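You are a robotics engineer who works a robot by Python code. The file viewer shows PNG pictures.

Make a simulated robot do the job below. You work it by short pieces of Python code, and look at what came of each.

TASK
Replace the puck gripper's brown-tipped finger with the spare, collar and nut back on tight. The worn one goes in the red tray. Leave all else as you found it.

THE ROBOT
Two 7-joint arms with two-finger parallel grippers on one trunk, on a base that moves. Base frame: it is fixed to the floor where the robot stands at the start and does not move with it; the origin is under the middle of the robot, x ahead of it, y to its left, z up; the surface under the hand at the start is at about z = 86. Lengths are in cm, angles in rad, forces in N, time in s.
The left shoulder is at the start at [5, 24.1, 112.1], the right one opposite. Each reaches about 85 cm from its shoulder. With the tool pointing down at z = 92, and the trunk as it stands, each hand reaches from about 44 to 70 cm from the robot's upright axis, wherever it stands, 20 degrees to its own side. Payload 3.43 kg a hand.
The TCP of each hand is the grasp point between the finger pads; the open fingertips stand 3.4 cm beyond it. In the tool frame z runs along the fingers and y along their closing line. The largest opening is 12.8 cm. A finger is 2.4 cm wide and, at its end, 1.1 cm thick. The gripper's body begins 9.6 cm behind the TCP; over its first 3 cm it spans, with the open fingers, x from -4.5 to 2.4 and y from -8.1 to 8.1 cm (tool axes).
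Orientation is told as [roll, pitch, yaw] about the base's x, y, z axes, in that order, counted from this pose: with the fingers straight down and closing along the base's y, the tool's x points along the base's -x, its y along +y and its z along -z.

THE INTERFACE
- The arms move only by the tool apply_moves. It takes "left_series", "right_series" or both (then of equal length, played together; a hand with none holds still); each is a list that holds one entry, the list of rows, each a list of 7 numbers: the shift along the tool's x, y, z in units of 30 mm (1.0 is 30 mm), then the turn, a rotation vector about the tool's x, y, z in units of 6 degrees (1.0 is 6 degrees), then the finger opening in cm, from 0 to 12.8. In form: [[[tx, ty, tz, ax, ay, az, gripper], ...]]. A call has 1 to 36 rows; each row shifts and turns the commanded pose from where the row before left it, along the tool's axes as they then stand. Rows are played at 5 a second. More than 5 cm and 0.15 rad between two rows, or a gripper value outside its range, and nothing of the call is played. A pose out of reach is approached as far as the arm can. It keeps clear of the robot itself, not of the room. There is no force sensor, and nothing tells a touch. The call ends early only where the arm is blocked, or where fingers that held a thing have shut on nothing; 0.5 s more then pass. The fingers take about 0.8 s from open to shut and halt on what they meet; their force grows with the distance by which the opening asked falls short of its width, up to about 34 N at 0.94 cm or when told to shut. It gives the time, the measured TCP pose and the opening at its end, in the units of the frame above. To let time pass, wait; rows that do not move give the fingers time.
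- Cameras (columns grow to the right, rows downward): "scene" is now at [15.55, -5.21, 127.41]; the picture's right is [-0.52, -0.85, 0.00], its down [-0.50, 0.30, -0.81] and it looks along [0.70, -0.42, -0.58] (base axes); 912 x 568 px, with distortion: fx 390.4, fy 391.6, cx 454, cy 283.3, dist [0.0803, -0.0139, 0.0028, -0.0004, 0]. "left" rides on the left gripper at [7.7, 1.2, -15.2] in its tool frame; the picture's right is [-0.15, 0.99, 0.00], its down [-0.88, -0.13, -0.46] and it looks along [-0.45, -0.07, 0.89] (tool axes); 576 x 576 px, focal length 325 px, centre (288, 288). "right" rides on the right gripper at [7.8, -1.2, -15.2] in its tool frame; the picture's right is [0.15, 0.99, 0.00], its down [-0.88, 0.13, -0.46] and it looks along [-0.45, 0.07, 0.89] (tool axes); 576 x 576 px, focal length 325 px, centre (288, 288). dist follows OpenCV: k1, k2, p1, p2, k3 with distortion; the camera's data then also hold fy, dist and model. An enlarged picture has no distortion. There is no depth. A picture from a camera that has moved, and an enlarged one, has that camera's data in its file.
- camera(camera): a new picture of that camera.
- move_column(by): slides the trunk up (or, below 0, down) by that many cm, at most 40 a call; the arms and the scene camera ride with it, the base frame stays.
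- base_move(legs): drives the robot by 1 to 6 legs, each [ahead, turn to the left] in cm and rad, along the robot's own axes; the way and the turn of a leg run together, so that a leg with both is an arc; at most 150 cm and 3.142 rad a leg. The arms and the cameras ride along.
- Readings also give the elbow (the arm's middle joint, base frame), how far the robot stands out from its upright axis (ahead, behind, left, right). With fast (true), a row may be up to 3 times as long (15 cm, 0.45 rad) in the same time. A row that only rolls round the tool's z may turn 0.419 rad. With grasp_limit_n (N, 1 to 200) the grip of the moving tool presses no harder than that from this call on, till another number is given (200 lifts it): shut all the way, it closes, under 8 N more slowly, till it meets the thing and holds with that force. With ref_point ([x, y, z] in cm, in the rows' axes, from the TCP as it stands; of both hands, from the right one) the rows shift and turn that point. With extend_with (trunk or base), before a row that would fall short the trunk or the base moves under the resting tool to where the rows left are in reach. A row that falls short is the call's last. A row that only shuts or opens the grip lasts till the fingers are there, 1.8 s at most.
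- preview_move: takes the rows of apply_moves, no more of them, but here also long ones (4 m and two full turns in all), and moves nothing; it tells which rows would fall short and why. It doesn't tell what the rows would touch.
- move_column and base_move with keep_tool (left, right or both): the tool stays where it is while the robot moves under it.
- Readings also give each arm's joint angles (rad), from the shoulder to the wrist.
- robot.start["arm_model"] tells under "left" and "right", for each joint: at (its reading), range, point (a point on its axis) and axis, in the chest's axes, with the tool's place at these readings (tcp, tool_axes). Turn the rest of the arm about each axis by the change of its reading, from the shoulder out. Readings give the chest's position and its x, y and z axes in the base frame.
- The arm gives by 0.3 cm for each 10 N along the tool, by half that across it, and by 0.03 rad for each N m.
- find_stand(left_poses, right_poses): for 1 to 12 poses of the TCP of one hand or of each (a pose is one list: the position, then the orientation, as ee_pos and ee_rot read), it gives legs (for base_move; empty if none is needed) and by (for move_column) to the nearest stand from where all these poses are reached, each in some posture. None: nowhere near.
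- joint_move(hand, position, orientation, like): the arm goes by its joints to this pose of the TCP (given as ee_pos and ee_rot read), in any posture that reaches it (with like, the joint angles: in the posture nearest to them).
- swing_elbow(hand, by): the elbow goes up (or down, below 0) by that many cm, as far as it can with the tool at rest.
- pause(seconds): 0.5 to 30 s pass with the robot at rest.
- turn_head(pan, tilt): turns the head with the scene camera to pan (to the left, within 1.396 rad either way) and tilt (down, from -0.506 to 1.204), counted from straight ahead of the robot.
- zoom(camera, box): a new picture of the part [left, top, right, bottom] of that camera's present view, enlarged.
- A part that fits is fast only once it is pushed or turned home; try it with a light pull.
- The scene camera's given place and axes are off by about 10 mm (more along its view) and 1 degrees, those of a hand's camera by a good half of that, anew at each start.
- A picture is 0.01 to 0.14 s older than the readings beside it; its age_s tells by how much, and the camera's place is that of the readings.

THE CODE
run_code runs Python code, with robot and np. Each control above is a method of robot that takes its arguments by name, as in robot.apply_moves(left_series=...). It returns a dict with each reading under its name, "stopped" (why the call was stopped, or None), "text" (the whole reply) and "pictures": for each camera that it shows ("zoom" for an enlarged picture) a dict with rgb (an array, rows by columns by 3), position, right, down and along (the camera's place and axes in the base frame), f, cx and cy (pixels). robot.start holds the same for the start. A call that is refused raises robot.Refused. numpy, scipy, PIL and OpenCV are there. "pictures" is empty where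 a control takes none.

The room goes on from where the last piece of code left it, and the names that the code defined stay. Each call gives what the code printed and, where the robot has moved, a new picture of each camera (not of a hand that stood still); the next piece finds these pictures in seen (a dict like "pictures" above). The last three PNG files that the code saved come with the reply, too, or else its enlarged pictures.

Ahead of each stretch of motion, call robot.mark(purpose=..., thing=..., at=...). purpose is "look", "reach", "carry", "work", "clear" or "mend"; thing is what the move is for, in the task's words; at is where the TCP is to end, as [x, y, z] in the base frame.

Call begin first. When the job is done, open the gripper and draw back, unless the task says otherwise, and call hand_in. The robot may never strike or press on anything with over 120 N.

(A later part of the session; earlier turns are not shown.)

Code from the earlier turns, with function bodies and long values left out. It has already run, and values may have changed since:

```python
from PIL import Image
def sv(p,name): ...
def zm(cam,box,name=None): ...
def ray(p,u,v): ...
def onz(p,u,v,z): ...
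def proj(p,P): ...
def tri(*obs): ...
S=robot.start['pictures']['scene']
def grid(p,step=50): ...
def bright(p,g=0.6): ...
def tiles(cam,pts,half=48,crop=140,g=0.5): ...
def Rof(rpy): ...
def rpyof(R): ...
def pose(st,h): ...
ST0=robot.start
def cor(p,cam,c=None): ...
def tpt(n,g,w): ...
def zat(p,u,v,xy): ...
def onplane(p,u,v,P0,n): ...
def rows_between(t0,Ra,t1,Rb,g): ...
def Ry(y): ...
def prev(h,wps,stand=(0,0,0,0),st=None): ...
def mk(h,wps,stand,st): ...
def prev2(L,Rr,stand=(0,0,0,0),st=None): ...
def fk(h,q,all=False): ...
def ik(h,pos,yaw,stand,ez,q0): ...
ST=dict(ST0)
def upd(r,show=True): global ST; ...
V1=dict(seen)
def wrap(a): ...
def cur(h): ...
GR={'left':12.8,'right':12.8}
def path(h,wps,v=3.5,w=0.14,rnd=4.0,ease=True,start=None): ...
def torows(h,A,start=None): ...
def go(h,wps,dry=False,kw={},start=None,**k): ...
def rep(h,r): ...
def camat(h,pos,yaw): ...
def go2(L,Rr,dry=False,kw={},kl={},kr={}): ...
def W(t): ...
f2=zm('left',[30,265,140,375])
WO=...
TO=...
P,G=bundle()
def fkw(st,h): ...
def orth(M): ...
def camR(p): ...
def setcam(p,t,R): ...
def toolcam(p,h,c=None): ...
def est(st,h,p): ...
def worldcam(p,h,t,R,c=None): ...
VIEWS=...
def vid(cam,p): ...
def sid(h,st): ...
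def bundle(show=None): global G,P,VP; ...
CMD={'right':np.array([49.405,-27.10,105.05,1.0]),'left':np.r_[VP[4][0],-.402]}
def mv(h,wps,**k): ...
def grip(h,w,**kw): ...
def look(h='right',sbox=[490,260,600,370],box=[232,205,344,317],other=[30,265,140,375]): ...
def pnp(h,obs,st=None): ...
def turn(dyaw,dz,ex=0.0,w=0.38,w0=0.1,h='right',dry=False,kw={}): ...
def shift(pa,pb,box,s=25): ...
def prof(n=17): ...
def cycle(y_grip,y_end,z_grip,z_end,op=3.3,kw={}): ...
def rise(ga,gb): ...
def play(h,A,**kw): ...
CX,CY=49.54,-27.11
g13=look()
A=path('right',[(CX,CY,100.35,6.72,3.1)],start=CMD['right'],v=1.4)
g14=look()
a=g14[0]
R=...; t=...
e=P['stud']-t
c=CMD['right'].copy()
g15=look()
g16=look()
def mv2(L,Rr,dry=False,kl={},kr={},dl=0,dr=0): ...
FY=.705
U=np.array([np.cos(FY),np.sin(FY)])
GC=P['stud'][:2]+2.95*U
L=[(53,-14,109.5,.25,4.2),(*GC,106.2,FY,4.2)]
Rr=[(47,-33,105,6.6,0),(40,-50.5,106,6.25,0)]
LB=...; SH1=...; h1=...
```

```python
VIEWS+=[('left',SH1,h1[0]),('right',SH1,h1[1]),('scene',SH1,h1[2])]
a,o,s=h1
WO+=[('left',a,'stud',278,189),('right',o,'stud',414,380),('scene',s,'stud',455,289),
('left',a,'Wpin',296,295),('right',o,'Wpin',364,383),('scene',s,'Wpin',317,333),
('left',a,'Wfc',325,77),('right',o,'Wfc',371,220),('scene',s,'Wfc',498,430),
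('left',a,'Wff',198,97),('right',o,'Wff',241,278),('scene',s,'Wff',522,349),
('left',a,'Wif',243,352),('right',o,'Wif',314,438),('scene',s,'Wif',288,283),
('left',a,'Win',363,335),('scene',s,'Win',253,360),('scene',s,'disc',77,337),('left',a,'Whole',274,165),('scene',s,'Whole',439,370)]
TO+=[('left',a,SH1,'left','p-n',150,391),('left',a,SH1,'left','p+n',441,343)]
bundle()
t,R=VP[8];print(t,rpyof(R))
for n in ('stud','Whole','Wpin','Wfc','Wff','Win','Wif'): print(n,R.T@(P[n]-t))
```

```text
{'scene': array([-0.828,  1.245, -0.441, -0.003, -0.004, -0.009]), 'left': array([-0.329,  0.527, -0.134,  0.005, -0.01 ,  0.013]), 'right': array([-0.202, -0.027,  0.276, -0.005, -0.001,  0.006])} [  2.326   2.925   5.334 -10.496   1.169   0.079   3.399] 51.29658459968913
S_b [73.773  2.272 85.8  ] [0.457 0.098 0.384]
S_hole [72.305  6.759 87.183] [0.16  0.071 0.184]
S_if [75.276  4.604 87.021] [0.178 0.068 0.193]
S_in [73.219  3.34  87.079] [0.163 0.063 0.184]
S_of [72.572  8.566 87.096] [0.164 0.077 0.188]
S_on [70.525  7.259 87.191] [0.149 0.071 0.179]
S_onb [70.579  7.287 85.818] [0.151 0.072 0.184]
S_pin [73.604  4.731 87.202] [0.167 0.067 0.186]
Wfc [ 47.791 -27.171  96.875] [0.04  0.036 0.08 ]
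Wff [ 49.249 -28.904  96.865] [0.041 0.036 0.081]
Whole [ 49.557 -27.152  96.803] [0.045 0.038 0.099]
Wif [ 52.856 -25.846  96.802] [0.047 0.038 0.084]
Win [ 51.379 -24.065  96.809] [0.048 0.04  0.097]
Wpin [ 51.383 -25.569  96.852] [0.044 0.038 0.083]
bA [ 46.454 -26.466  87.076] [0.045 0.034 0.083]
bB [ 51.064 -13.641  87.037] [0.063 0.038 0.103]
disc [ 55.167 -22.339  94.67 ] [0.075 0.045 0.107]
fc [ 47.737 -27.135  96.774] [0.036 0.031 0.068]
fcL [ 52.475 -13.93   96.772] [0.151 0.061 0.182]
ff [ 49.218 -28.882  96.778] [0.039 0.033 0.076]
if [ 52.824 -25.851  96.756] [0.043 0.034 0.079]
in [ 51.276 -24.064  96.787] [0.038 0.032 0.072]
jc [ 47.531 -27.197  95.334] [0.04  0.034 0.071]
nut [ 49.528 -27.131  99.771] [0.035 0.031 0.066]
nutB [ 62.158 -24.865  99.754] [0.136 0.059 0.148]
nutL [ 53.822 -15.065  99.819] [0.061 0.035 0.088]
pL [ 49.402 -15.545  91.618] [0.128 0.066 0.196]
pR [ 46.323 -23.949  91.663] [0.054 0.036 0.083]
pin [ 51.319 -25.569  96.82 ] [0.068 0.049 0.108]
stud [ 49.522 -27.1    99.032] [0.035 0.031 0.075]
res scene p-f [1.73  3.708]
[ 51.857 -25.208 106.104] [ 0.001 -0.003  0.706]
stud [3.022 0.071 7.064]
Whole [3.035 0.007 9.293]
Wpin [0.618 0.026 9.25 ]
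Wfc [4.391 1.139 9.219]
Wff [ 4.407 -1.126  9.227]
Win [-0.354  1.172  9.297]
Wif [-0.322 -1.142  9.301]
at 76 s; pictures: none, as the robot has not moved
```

```python
CMD['left']=np.r_[t,.706]
GC=P['Whole'][:2]+2.97*U
robot.mark(purpose='reach',thing='brown-tipped finger',at=[*GC,99.2])
A=path('left',[(*GC,99.2,FY,3.3)],start=CMD['left'],v=2.0)
play('left',np.vstack([A,[[*GC,99.2,FY,0]]]))
LB2=[230,170,360,300];OB=[465,300,576,411]
h2=look('left',box=LB2,other=OB);SH2=dict(ST)
robot.mark(purpose='work',thing='brown-tipped finger',at=[*GC,104])
play('left',[[*GC,99.2+d,FY,0] for d in (.15,.35,.6,.9,1.25)])
h3=look('left',box=LB2,other=OB)
Image.fromarray(np.hstack([bright(h2[0],.9),bright(h2[1],.8)])).save('c.png')
```

```text
None t 78.4 left [51.78, -25.15, 99.18] [0.0, -0.002, 0.709] grip 2.36 q [2.063, 0.187, -1.852, 1.524, -1.075, 1.433, -0.583] chest [15.65, -0.06, 111.86]
None t 79.7 left [51.83, -25.16, 100.59] [0.003, -0.001, 0.703] grip 2.36 q [2.079, 0.187, -1.836, 1.503, -1.059, 1.463, -0.595] chest [15.63, -0.05, 111.86]
at 80 s; pictures: scene, left, h.png, s.png, c.png
```

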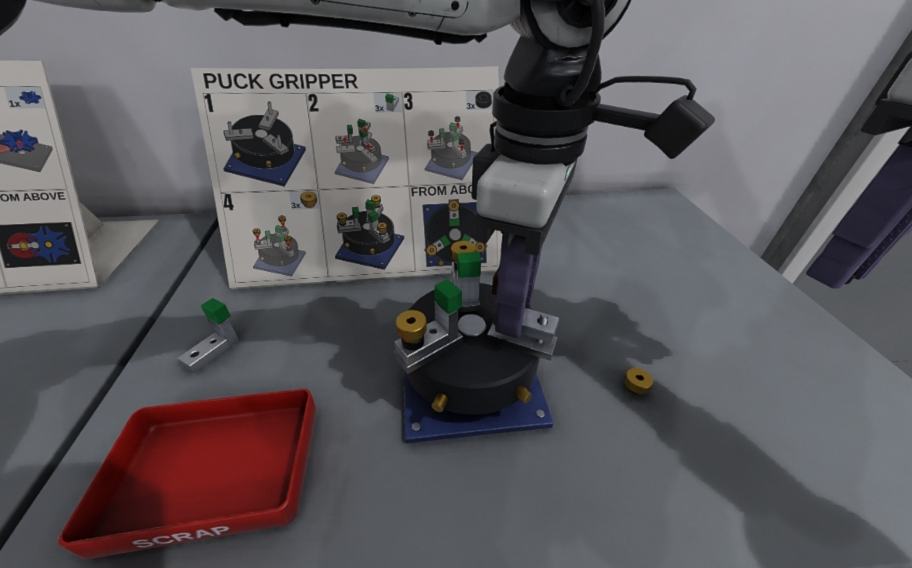

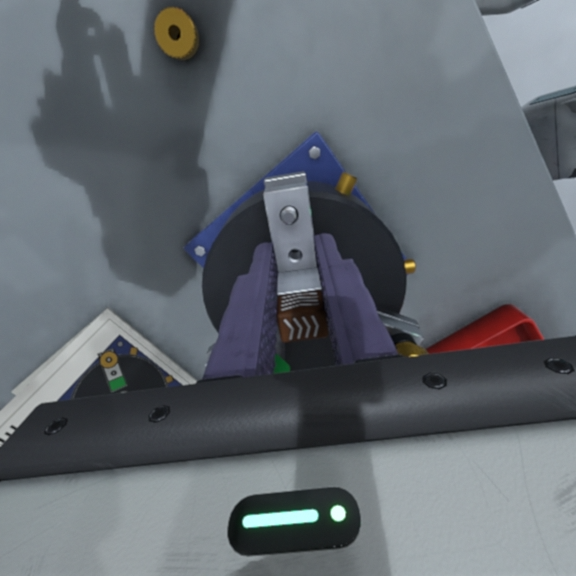

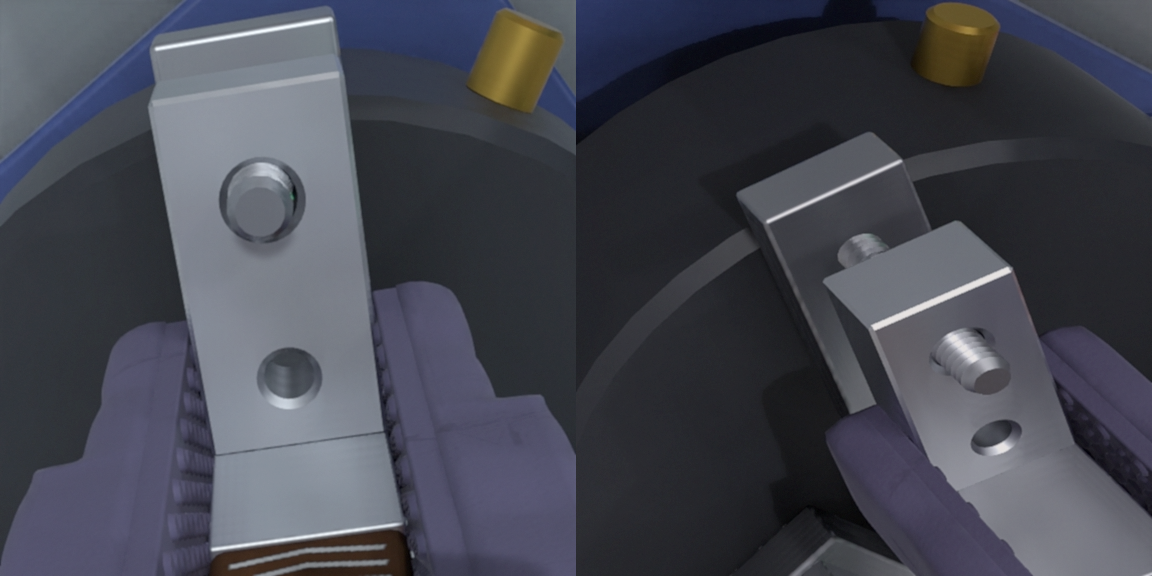

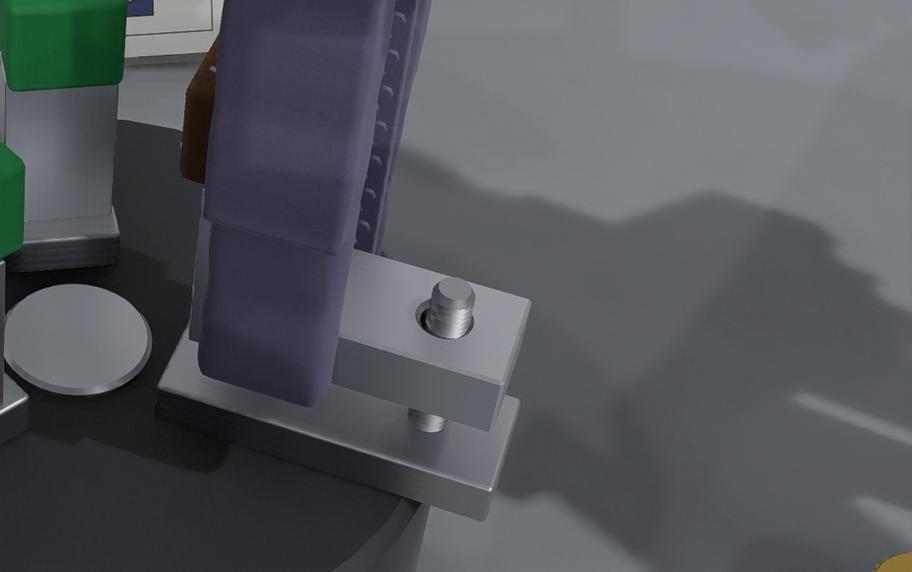

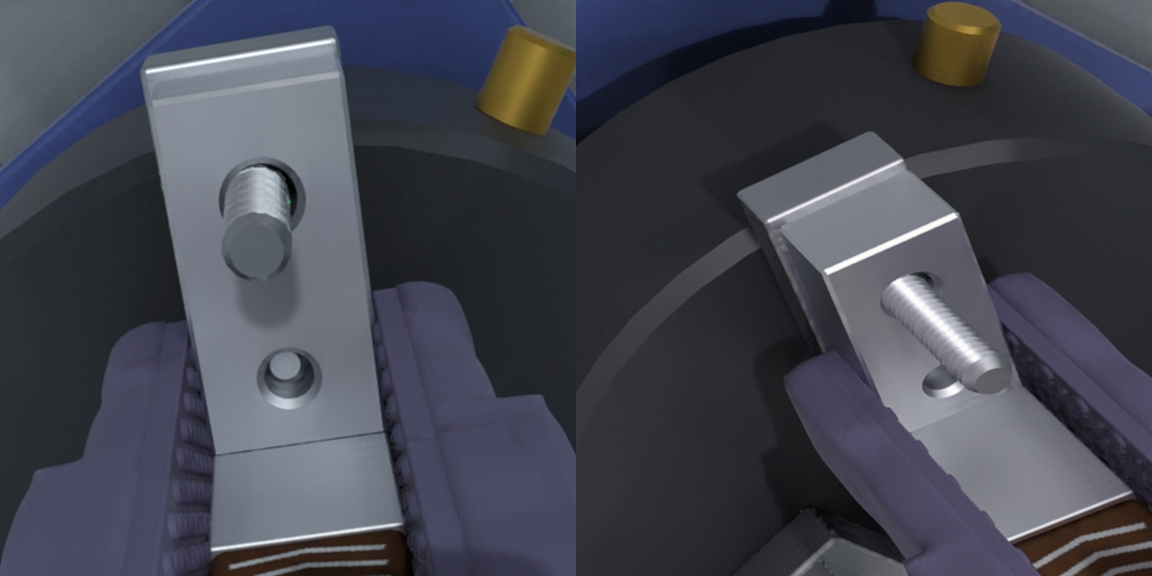

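```python
play('left',[[*GC,z,FY,0] for z in (100.8,101.25,101.75,102.25,102.75,103.25)])
h4=look('left',box=LB2,other=OB);SH4=dict(ST)
cL=worldcam(ST0['pictures']['left'],'left',*VP[0]);cS1=cor(V1['scene'],'scene');cS0=cor(S,'scene');cL1=worldcam(V1['left'],'left',*VP[2])
print(tri((cL,334,269),(cS1,294,508),(cS0,276,415),(cL1,500,55)),tri((cL,318,345),(cS1,312,392),(cS0,288,347),(cL1,513,160)))
print([onz(cS1,*uv,88.5) for uv in [(294,508),(312,392),(136,409),(61,543)]])
print([onz(cS1,*uv,86.2) for uv in [(303,414),(152,429)]])
```

```text
None t 81.2 left [51.79, -25.18, 103.33] [0.002, -0.001, 0.706] grip 2.36 q [2.11, 0.182, -1.805, 1.461, -1.03, 1.522, -0.614] chest [15.64, -0.04, 111.86]
(array([47.499, -1.499, 89.494]), [0.71, 0.18, 0.59, 0.55]) (array([58.118, -4.895, 89.327]), [0.38, 0.39, 0.37, 1.07])
[array([48.194, -1.296, 88.5  ]), array([59.269, -4.776, 88.5  ]), array([65.527, 11.413, 88.5  ]), array([54.283, 15.096, 88.5  ])]
[array([58.682, -3.223, 86.2  ]), array([64.223, 10.884, 86.2  ])]
at 81 s; pictures: scene, left, h.png, s.png
```

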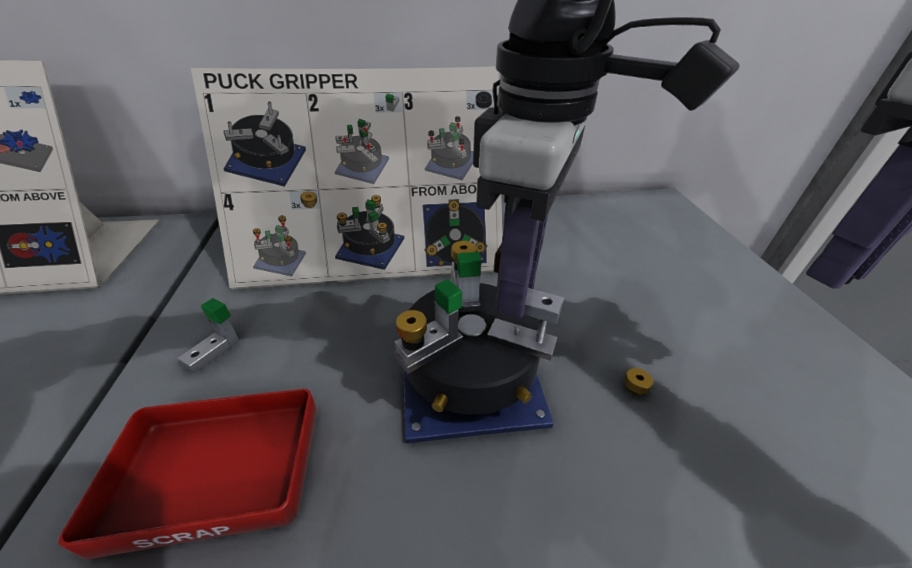

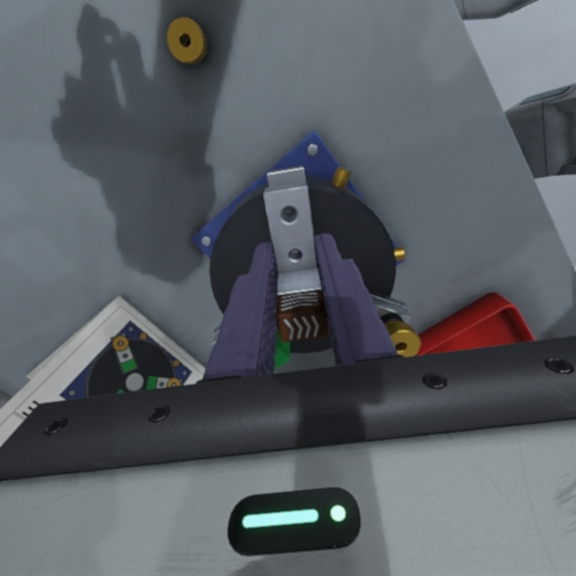

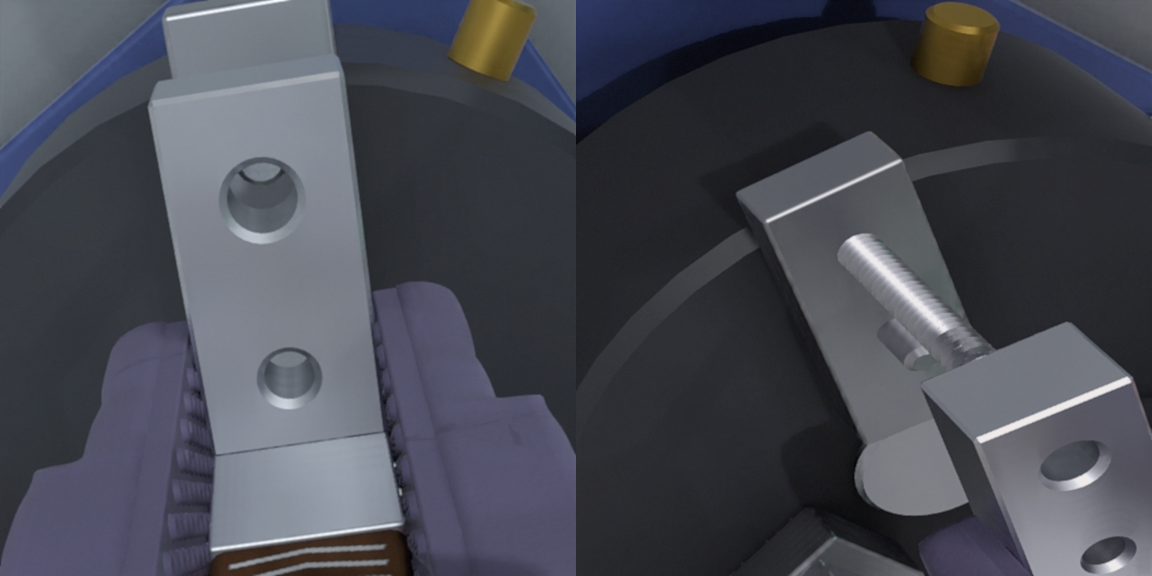

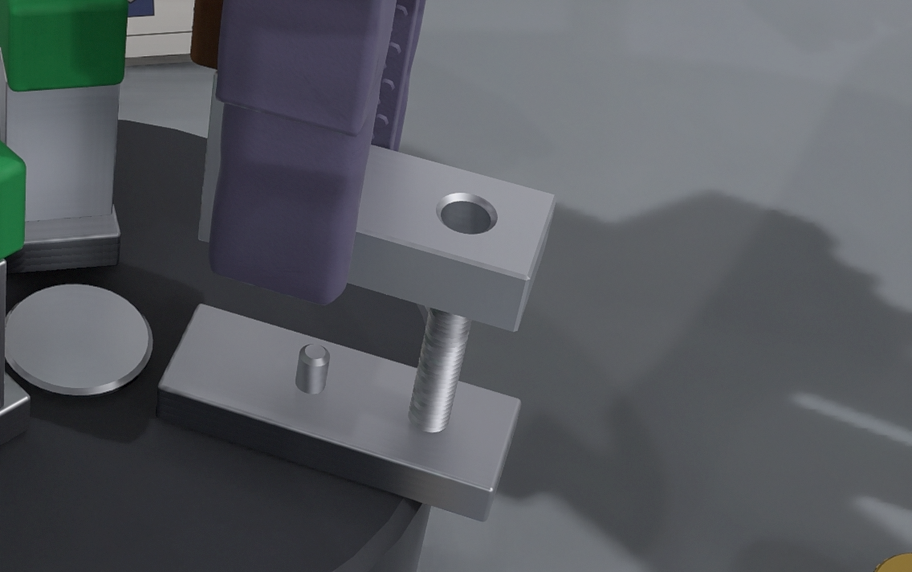

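```python
TP=(57.8,4.6)
wp=[(*GC,108.8,FY,0),(53.5,-11,108.5,.2,0),(*TP,100,-.3,0),(*TP,91,-.35,0)]
A=np.vstack([path('left',wp,start=CMD['left'],v=3.2),[[*TP,90.4,-.35,0],[*TP,90.05,-.35,0],[*TP,89.9,-.35,0]]])
txt=robot.preview_move(left_series=[torows('left',A,CMD['left'])])['text'];print(len(A),txt);print(A[:8])
if 'every' in txt:
    robot.mark(purpose='carry',thing='brown-tipped finger',at=[*TP,89.9])
    play('left',A)
    h5=look('left',box=LB2,other=OB,sbox=[100,360,320,520]);print(est(ST,'left',h5[0])[0])
```

```text
19 every row is in reach
[[ 51.819 -25.228 104.499   0.705   0.   ]
 [ 51.837 -25.079 106.981   0.7     0.   ]
 [ 52.124 -22.647 108.638   0.613   0.   ]
 [ 52.49  -19.55  108.68    0.503   0.   ]
 [ 52.856 -16.45  108.615   0.393   0.   ]
 [ 53.245 -13.356 108.471   0.284   0.   ]
 [ 53.776 -10.354 107.823   0.181   0.   ]
 [ 54.449  -7.556 106.623   0.09    0.   ]]
None t 85.2 left [57.8, 4.54, 90.11] [0.0, -0.001, -0.348] grip 2.36 q [1.869, 1.29, -1.827, 2.356, -1.491, 1.534, -1.815] chest [15.63, -0.04, 111.88]
[57.802  4.58  90.07 ]
at 85 s; pictures: scene, left, h.png, s.png
```

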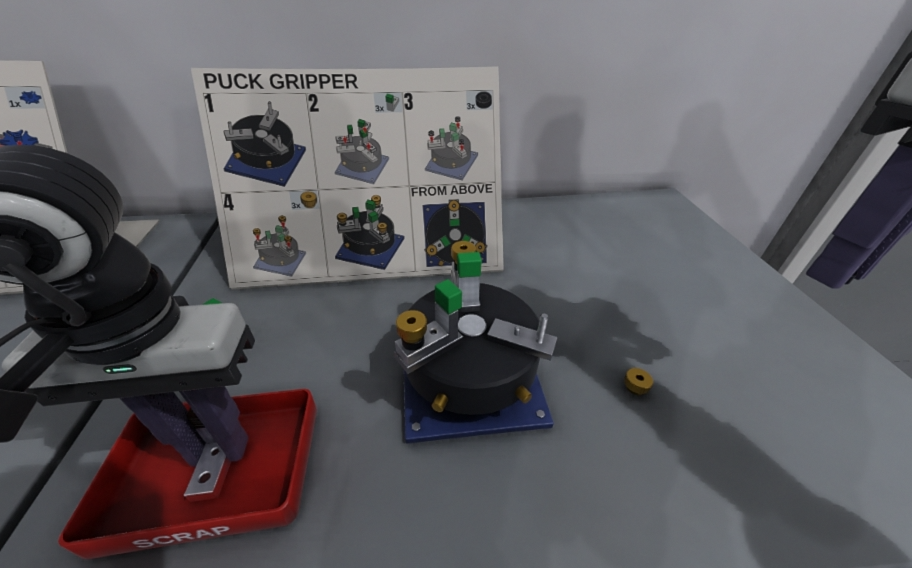

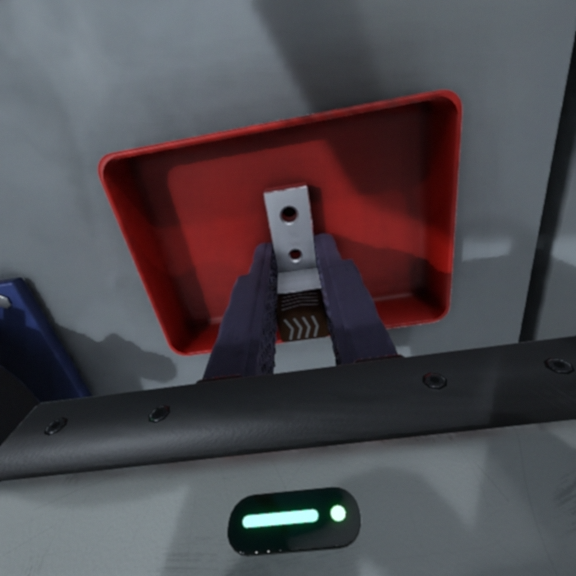

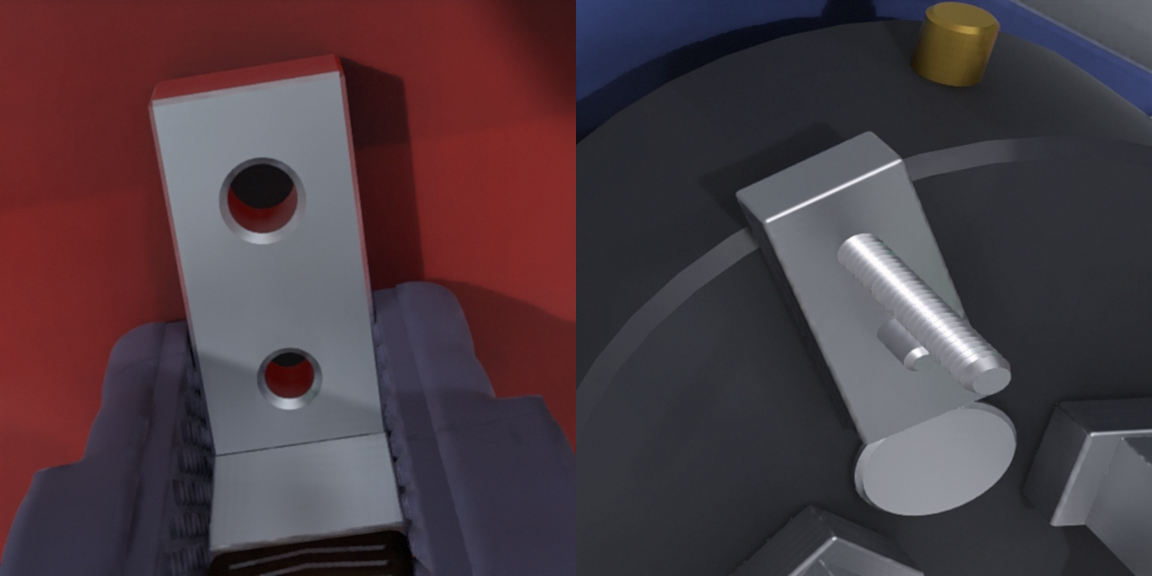

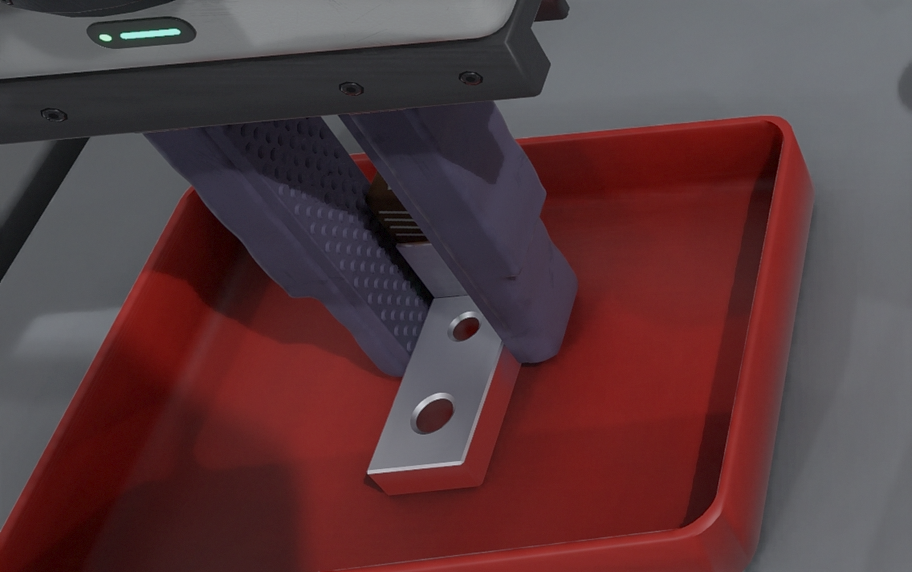

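```python
SY=-.995;GC2=P['S_hole'][:2]+2.97*np.array([np.cos(SY),np.sin(SY)])
robot.mark(purpose='clear',thing='brown-tipped finger',at=[*TP,94.5])
play('left',[[*TP,89.9,-.35,4.2],[*TP,90.8,-.35,4.2],[*TP,92.6,-.35,4.2],[*TP,95,-.35,4.2]])
wp=[(*TP,98.5,-.35,4.2),(70,4.4,98.3,-.85,4.2),(*GC2,96.8,SY,4.2)]
A=path('left',wp,start=CMD['left'],v=3.0)
txt=robot.preview_move(left_series=[torows('left',np.vstack([A,[[*GC2,89.6,SY,4.2]]]),CMD['left'])])['text'];print(len(A),txt);print(A[:4])
if 'every' in txt:
    robot.mark(purpose='reach',thing='spare finger',at=[*GC2,89.6])
    play('left',A)
    h6=look('left',box=LB,other=OB,sbox=[160,280,260,380]);SH6=dict(ST)
```

```text
None t 86.9 left [57.94, 4.71, 95.14] [-0.002, -0.002, -0.348] grip 4.16 q [2.012, 1.279, -1.782, 2.332, -1.335, 1.637, -1.822] chest [15.64, -0.04, 111.88]
8 every row is in reach
[[57.8    4.6   96.18  -0.35   4.2  ]
 [58.845  4.583 98.058 -0.393  4.2  ]
 [61.753  4.535 98.434 -0.512  4.2  ]
 [64.703  4.487 98.387 -0.633  4.2  ]]
None t 89.0 left [73.97, 4.37, 96.69] [-0.003, -0.002, -0.995] grip 4.16 q [1.934, 1.152, -1.77, 1.721, -1.405, 1.679, -2.955] chest [15.63, -0.04, 111.87]
at 89 s; pictures: scene, left, h.png, s.png
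```

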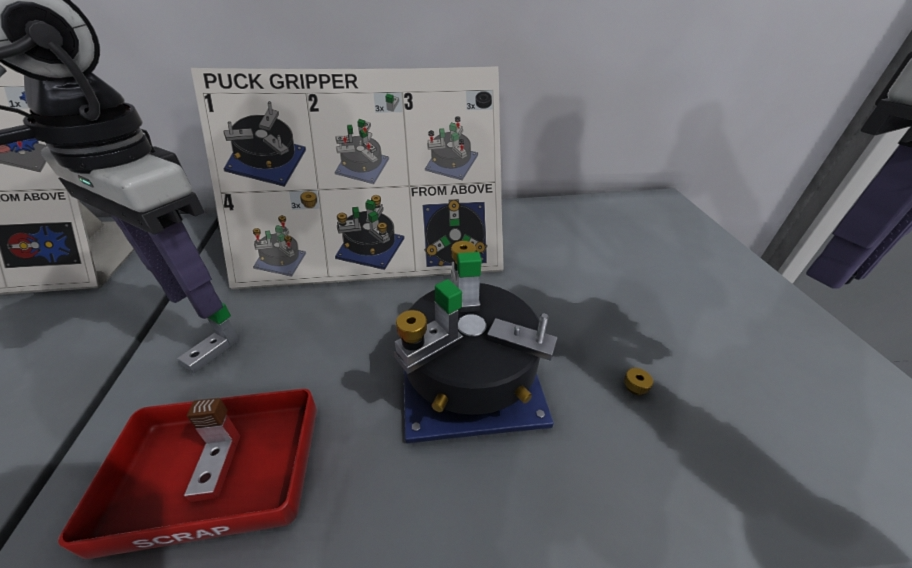

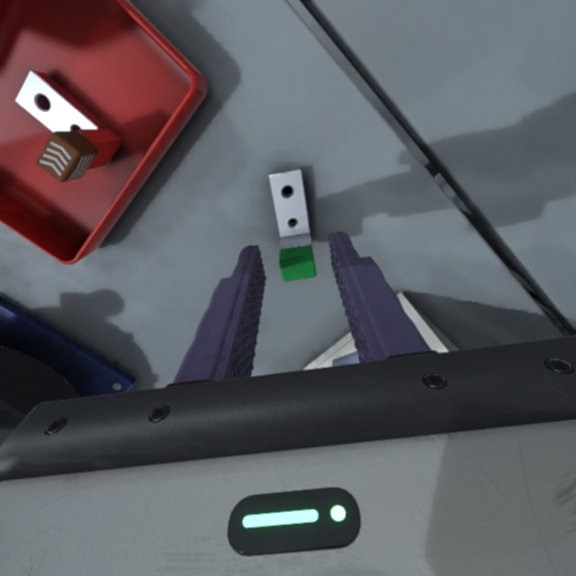

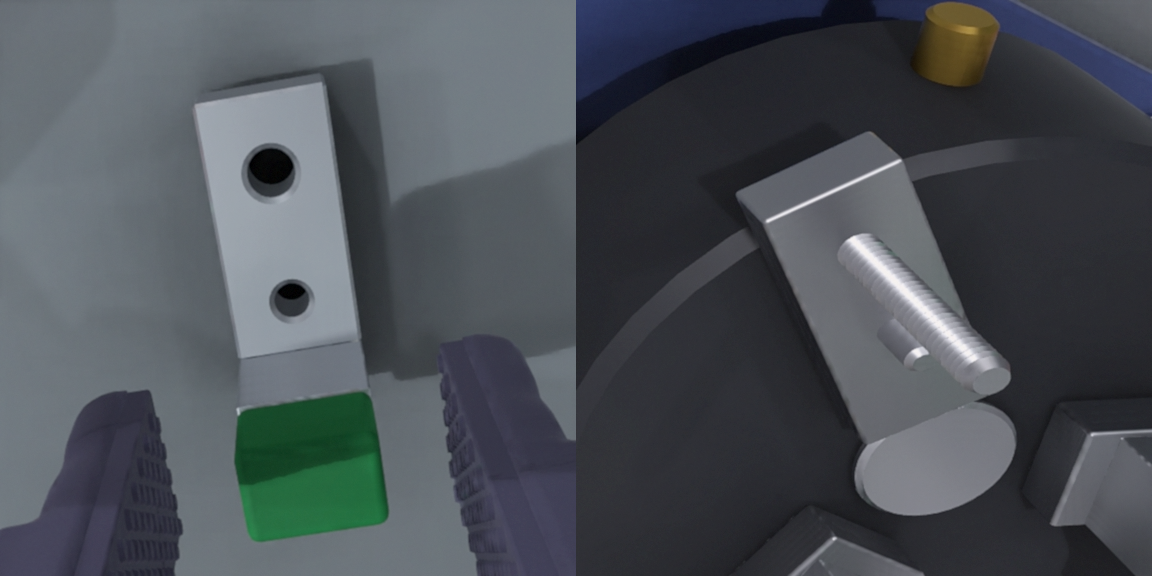

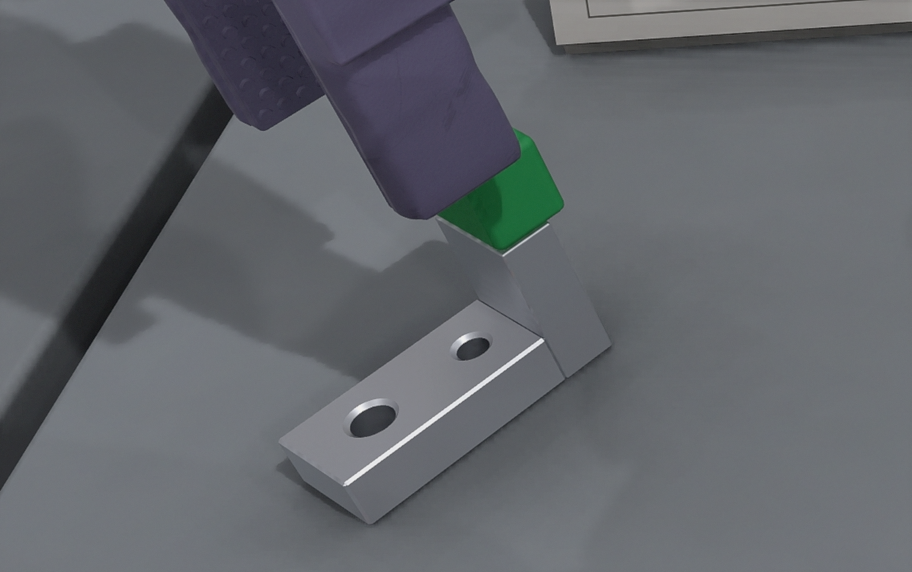

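```python
t,R=est(ST,'left',h6[0]);print(t,rpyof(R))
ca=toolcam(h6[0],'left');cb=toolcam(h2[0],'left')
Z=t[2]-87.3
ho,pi_=onz(ca,271,172,Z),onz(ca,292,301,Z);print(ho,pi_,onz(ca,274,165,9.28),onz(ca,296,295,9.28))
print('worn in hand',onz(cb,262,200,2.38),onz(cb,289.5,378,2.38))
tgt=t+R@(ho-[2.97,0,2.38]);d=tgt-t;print(d)
c=CMD['left'].copy();c[:3]+=d
A=path('left',[(*c,3.3)],start=CMD['left'],v=2.0)
robot.mark(purpose='reach',thing='spare finger',at=[float(x) for x in c[:3]])
play('left',np.vstack([A,[[*c,0]]]))
h7=look('left',box=LB2,other=OB,sbox=[160,280,260,380]);print(shift(h2[0],h7[0],(140,50,380,440)))
```

```text
[73.841  4.322 96.756] [-0.001 -0.001 -0.996]
[ 2.893 -0.072  9.456] [ 0.468 -0.07   9.456] [3.037 0.007 9.28 ] [0.618 0.029 9.28 ]
worn in hand [2.909 0.026 2.38 ] [0.503 0.001 2.38 ]
[-0.022 -0.116 -7.076]
None t 91.3 left [74.03, 3.91, 89.98] [0.002, -0.001, -0.993] grip 2.39 q [1.796, 1.161, -1.808, 1.749, -1.489, 1.525, -2.941] chest [15.64, -0.04, 111.87]
[  3.74  122.047   0.54 ]
at 91 s; pictures: scene, left, h.png, s.png
```

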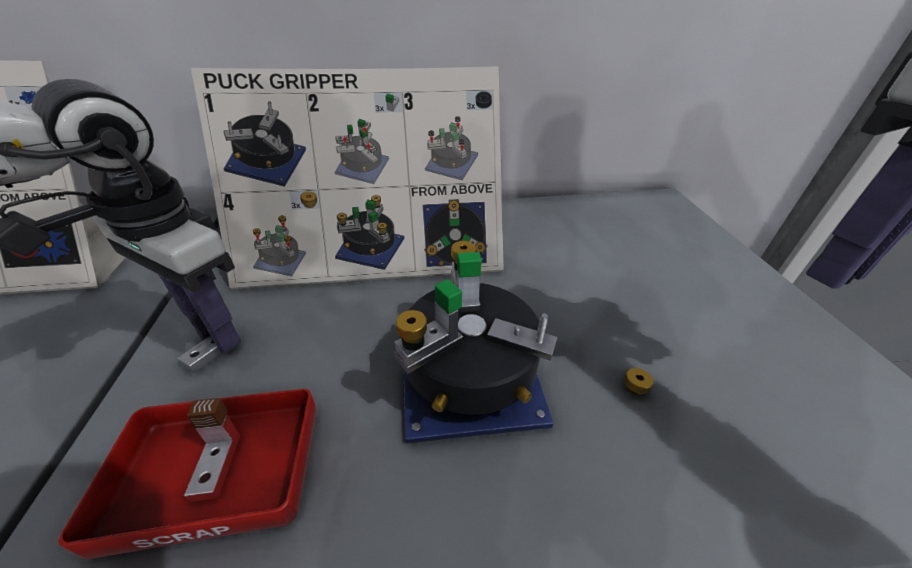

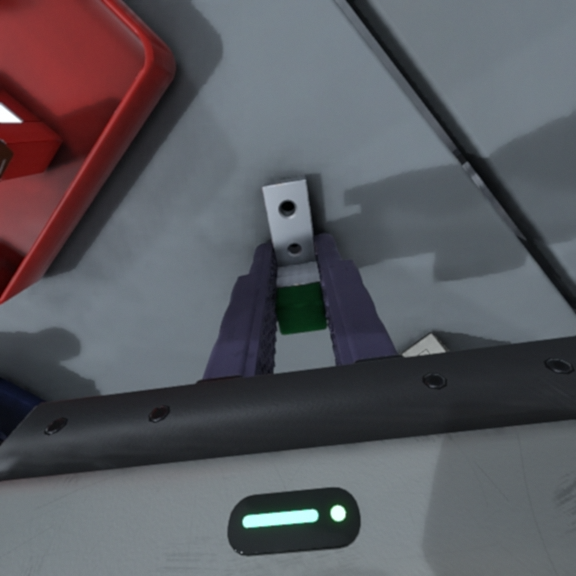

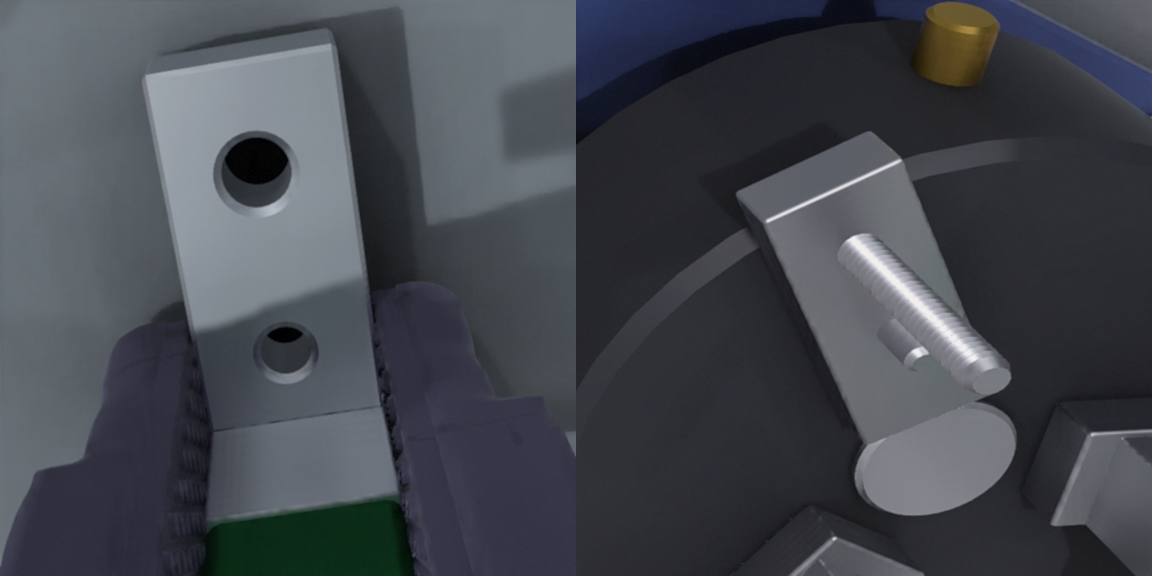

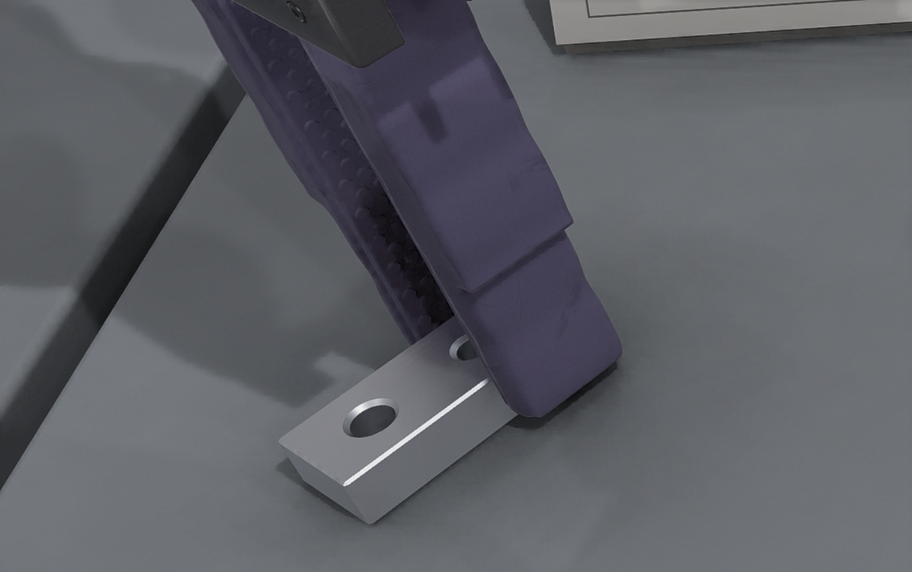

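```python
cb=toolcam(h7[0],'left');ho,pi_=onz(cb,256.5,174,2.5),onz(cb,286,352.5,2.5);print(ho,pi_)
GC3=(P['stud']-Ry(FY)@[ho[0],ho[1],0])[:2];print(GC3)
c=CMD['left']
wp=[(c[0],c[1],100,c[3],0),(64,-8,109,-.25,0),(*GC3,109,FY,0),(*GC3,103.7,FY,0)]
A=path('left',wp,start=c,v=3.2)
txt=robot.preview_move(left_series=[torows('left',A,CMD['left'])])['text'];print(len(A),txt);print(A[-7:])
if 'every' in txt:
    robot.mark(purpose='carry',thing='spare finger',at=[*GC3,99.3])
    play('left',A)
    LB3=[225,155,365,295]
    h8=look('left',box=LB2,other=OB);SH8=dict(ST)
```

```text
[3.213 0.006 2.5  ] [0.82  0.006 2.5  ]
[ 51.973 -25.022]
19 every row is in reach
[[ 58.556 -15.705 109.      0.182   0.   ]
 [ 56.869 -18.093 109.      0.316   0.   ]
 [ 55.182 -20.48  109.      0.45    0.   ]
 [ 53.496 -22.868 108.905   0.584   0.   ]
 [ 52.081 -24.87  107.349   0.696   0.   ]
 [ 51.973 -25.022 104.925   0.705   0.   ]
 [ 51.973 -25.022 103.7     0.705   0.   ]]
None t 95.5 left [52.01, -24.75, 103.75] [0.001, 0.001, 0.702] grip 2.39 q [2.131, 0.195, -1.819, 1.473, -1.011, 1.513, -0.628] chest [15.64, -0.04, 111.92]
at 96 s; pictures: scene, left, h.png, s.png
```

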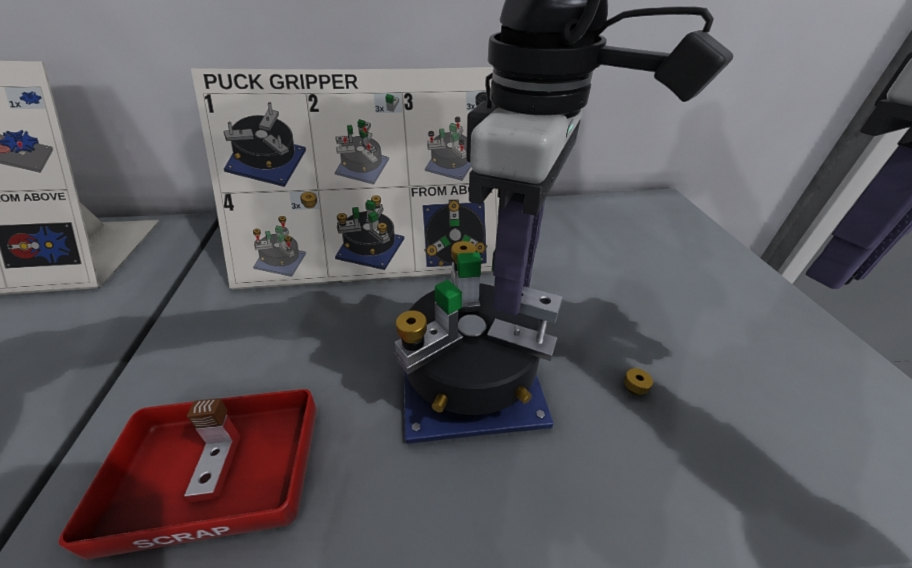

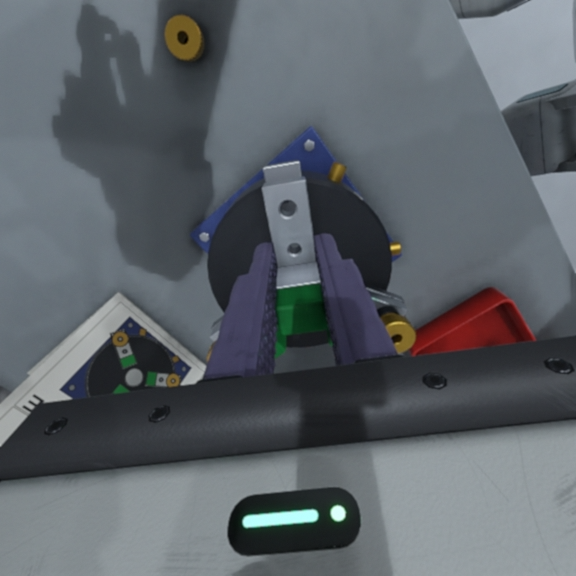

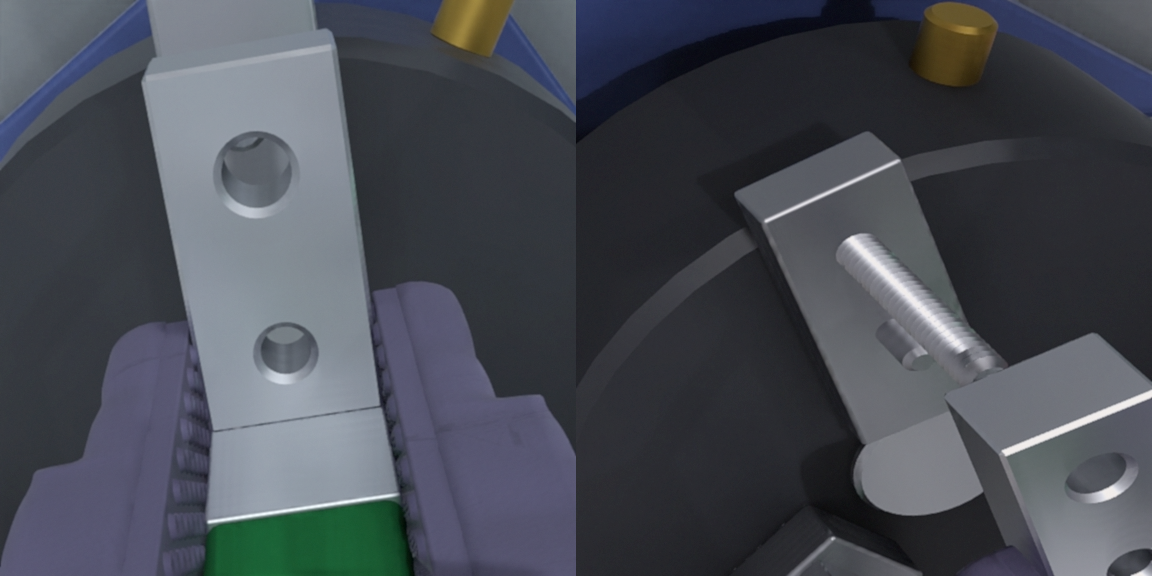

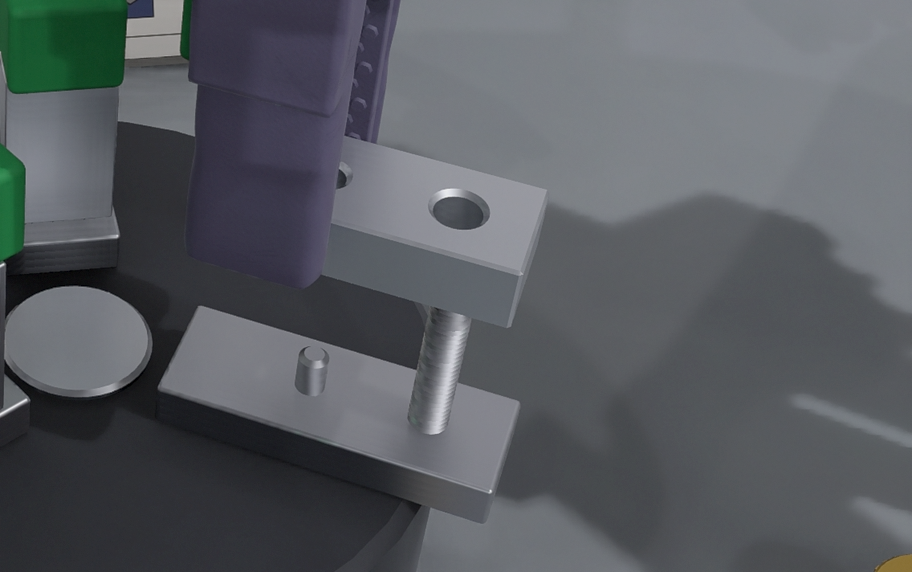

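```python
def stereo(hh,ro,sc,verbose=False):
    so=shift(h1[1],hh[1],(150,120,330,200))[:2];ss=shift(h1[2],hh[2],(26,275,155,400))[:2]
    if verbose: print(so,ss)
    co=worldcam(hh[1],'right',*VP[9]);cs=cor(setcam(hh[2],*VP[10]),'scene')
    return tri((co,*(np.array(ro)-so)),(cs,*(np.array(sc)-ss)))
print('stud',stereo(h1,(414,380),(455,289)),P['stud'])
print('stud base',stereo(h8,(281,250),(428,420)),'pin top',stereo(h8,(346,364),(314,353)))
print('worn hole h4',stereo(h4,(500,465),(466,213),True))
print('worn hole h3',stereo(h3,(387,349),(445,317),True))
print('spare hole',stereo(h8,(525,477),(459,208),True),'ff',stereo(h8,(428,455),(547,189)))
x=zm('left',[235,130,355,250]);sv(x,'c.png')
```

```text
stud (array([ 49.528, -27.103,  99.027]), [0.01, 0.01]) [ 49.522 -27.1    99.032]
stud base (array([ 49.518, -27.078,  95.501]), [0.01, 0.01]) pin top (array([ 51.378, -25.53 ,  96.366]), [0.01, 0.01])
[ 0.269 -1.769] [ 1.005 -0.21 ]
worn hole h4 (array([ 49.606, -27.023, 100.922]), [0.0, 0.0])
[-0.427 -1.272] [ 0.136 -0.38 ]
worn hole h3 (array([ 49.543, -27.028,  98.278]), [0.03, 0.03])
[-2.95  -1.169] [0.641 1.678]
spare hole (array([ 49.562, -26.796, 101.203]), [0.01, 0.01]) ff (array([ 49.284, -28.536, 101.192]), [0.01, 0.01])
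at 96 s; pictures: c.png
```

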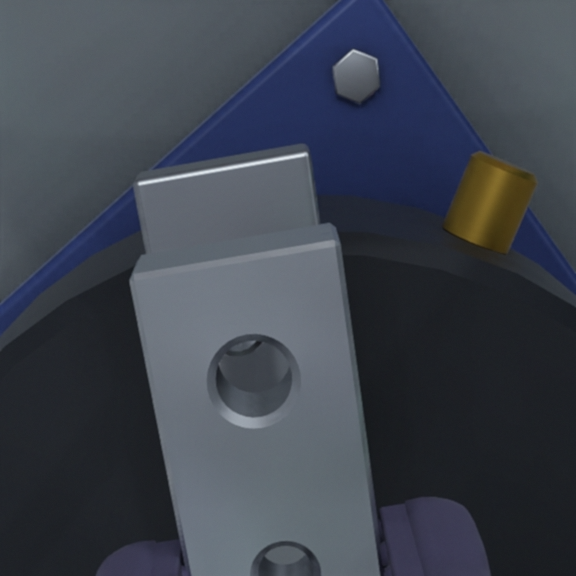

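```python
c=CMD['left'].copy();d=np.array([-.03,-.30,-.55,0])
play('left',[[*(c+d*s),0] for s in (.5,1)])
h9=look('left',box=LB2,other=OB)
```

```text
None t 96.2 left [51.87, -25.28, 103.23] [0.001, 0.001, 0.702] grip 2.39 q [2.121, 0.182, -1.822, 1.463, -1.016, 1.506, -0.628] chest [15.64, -0.04, 111.92]
at 96 s; pictures: scene, left, h.png, s.png
```

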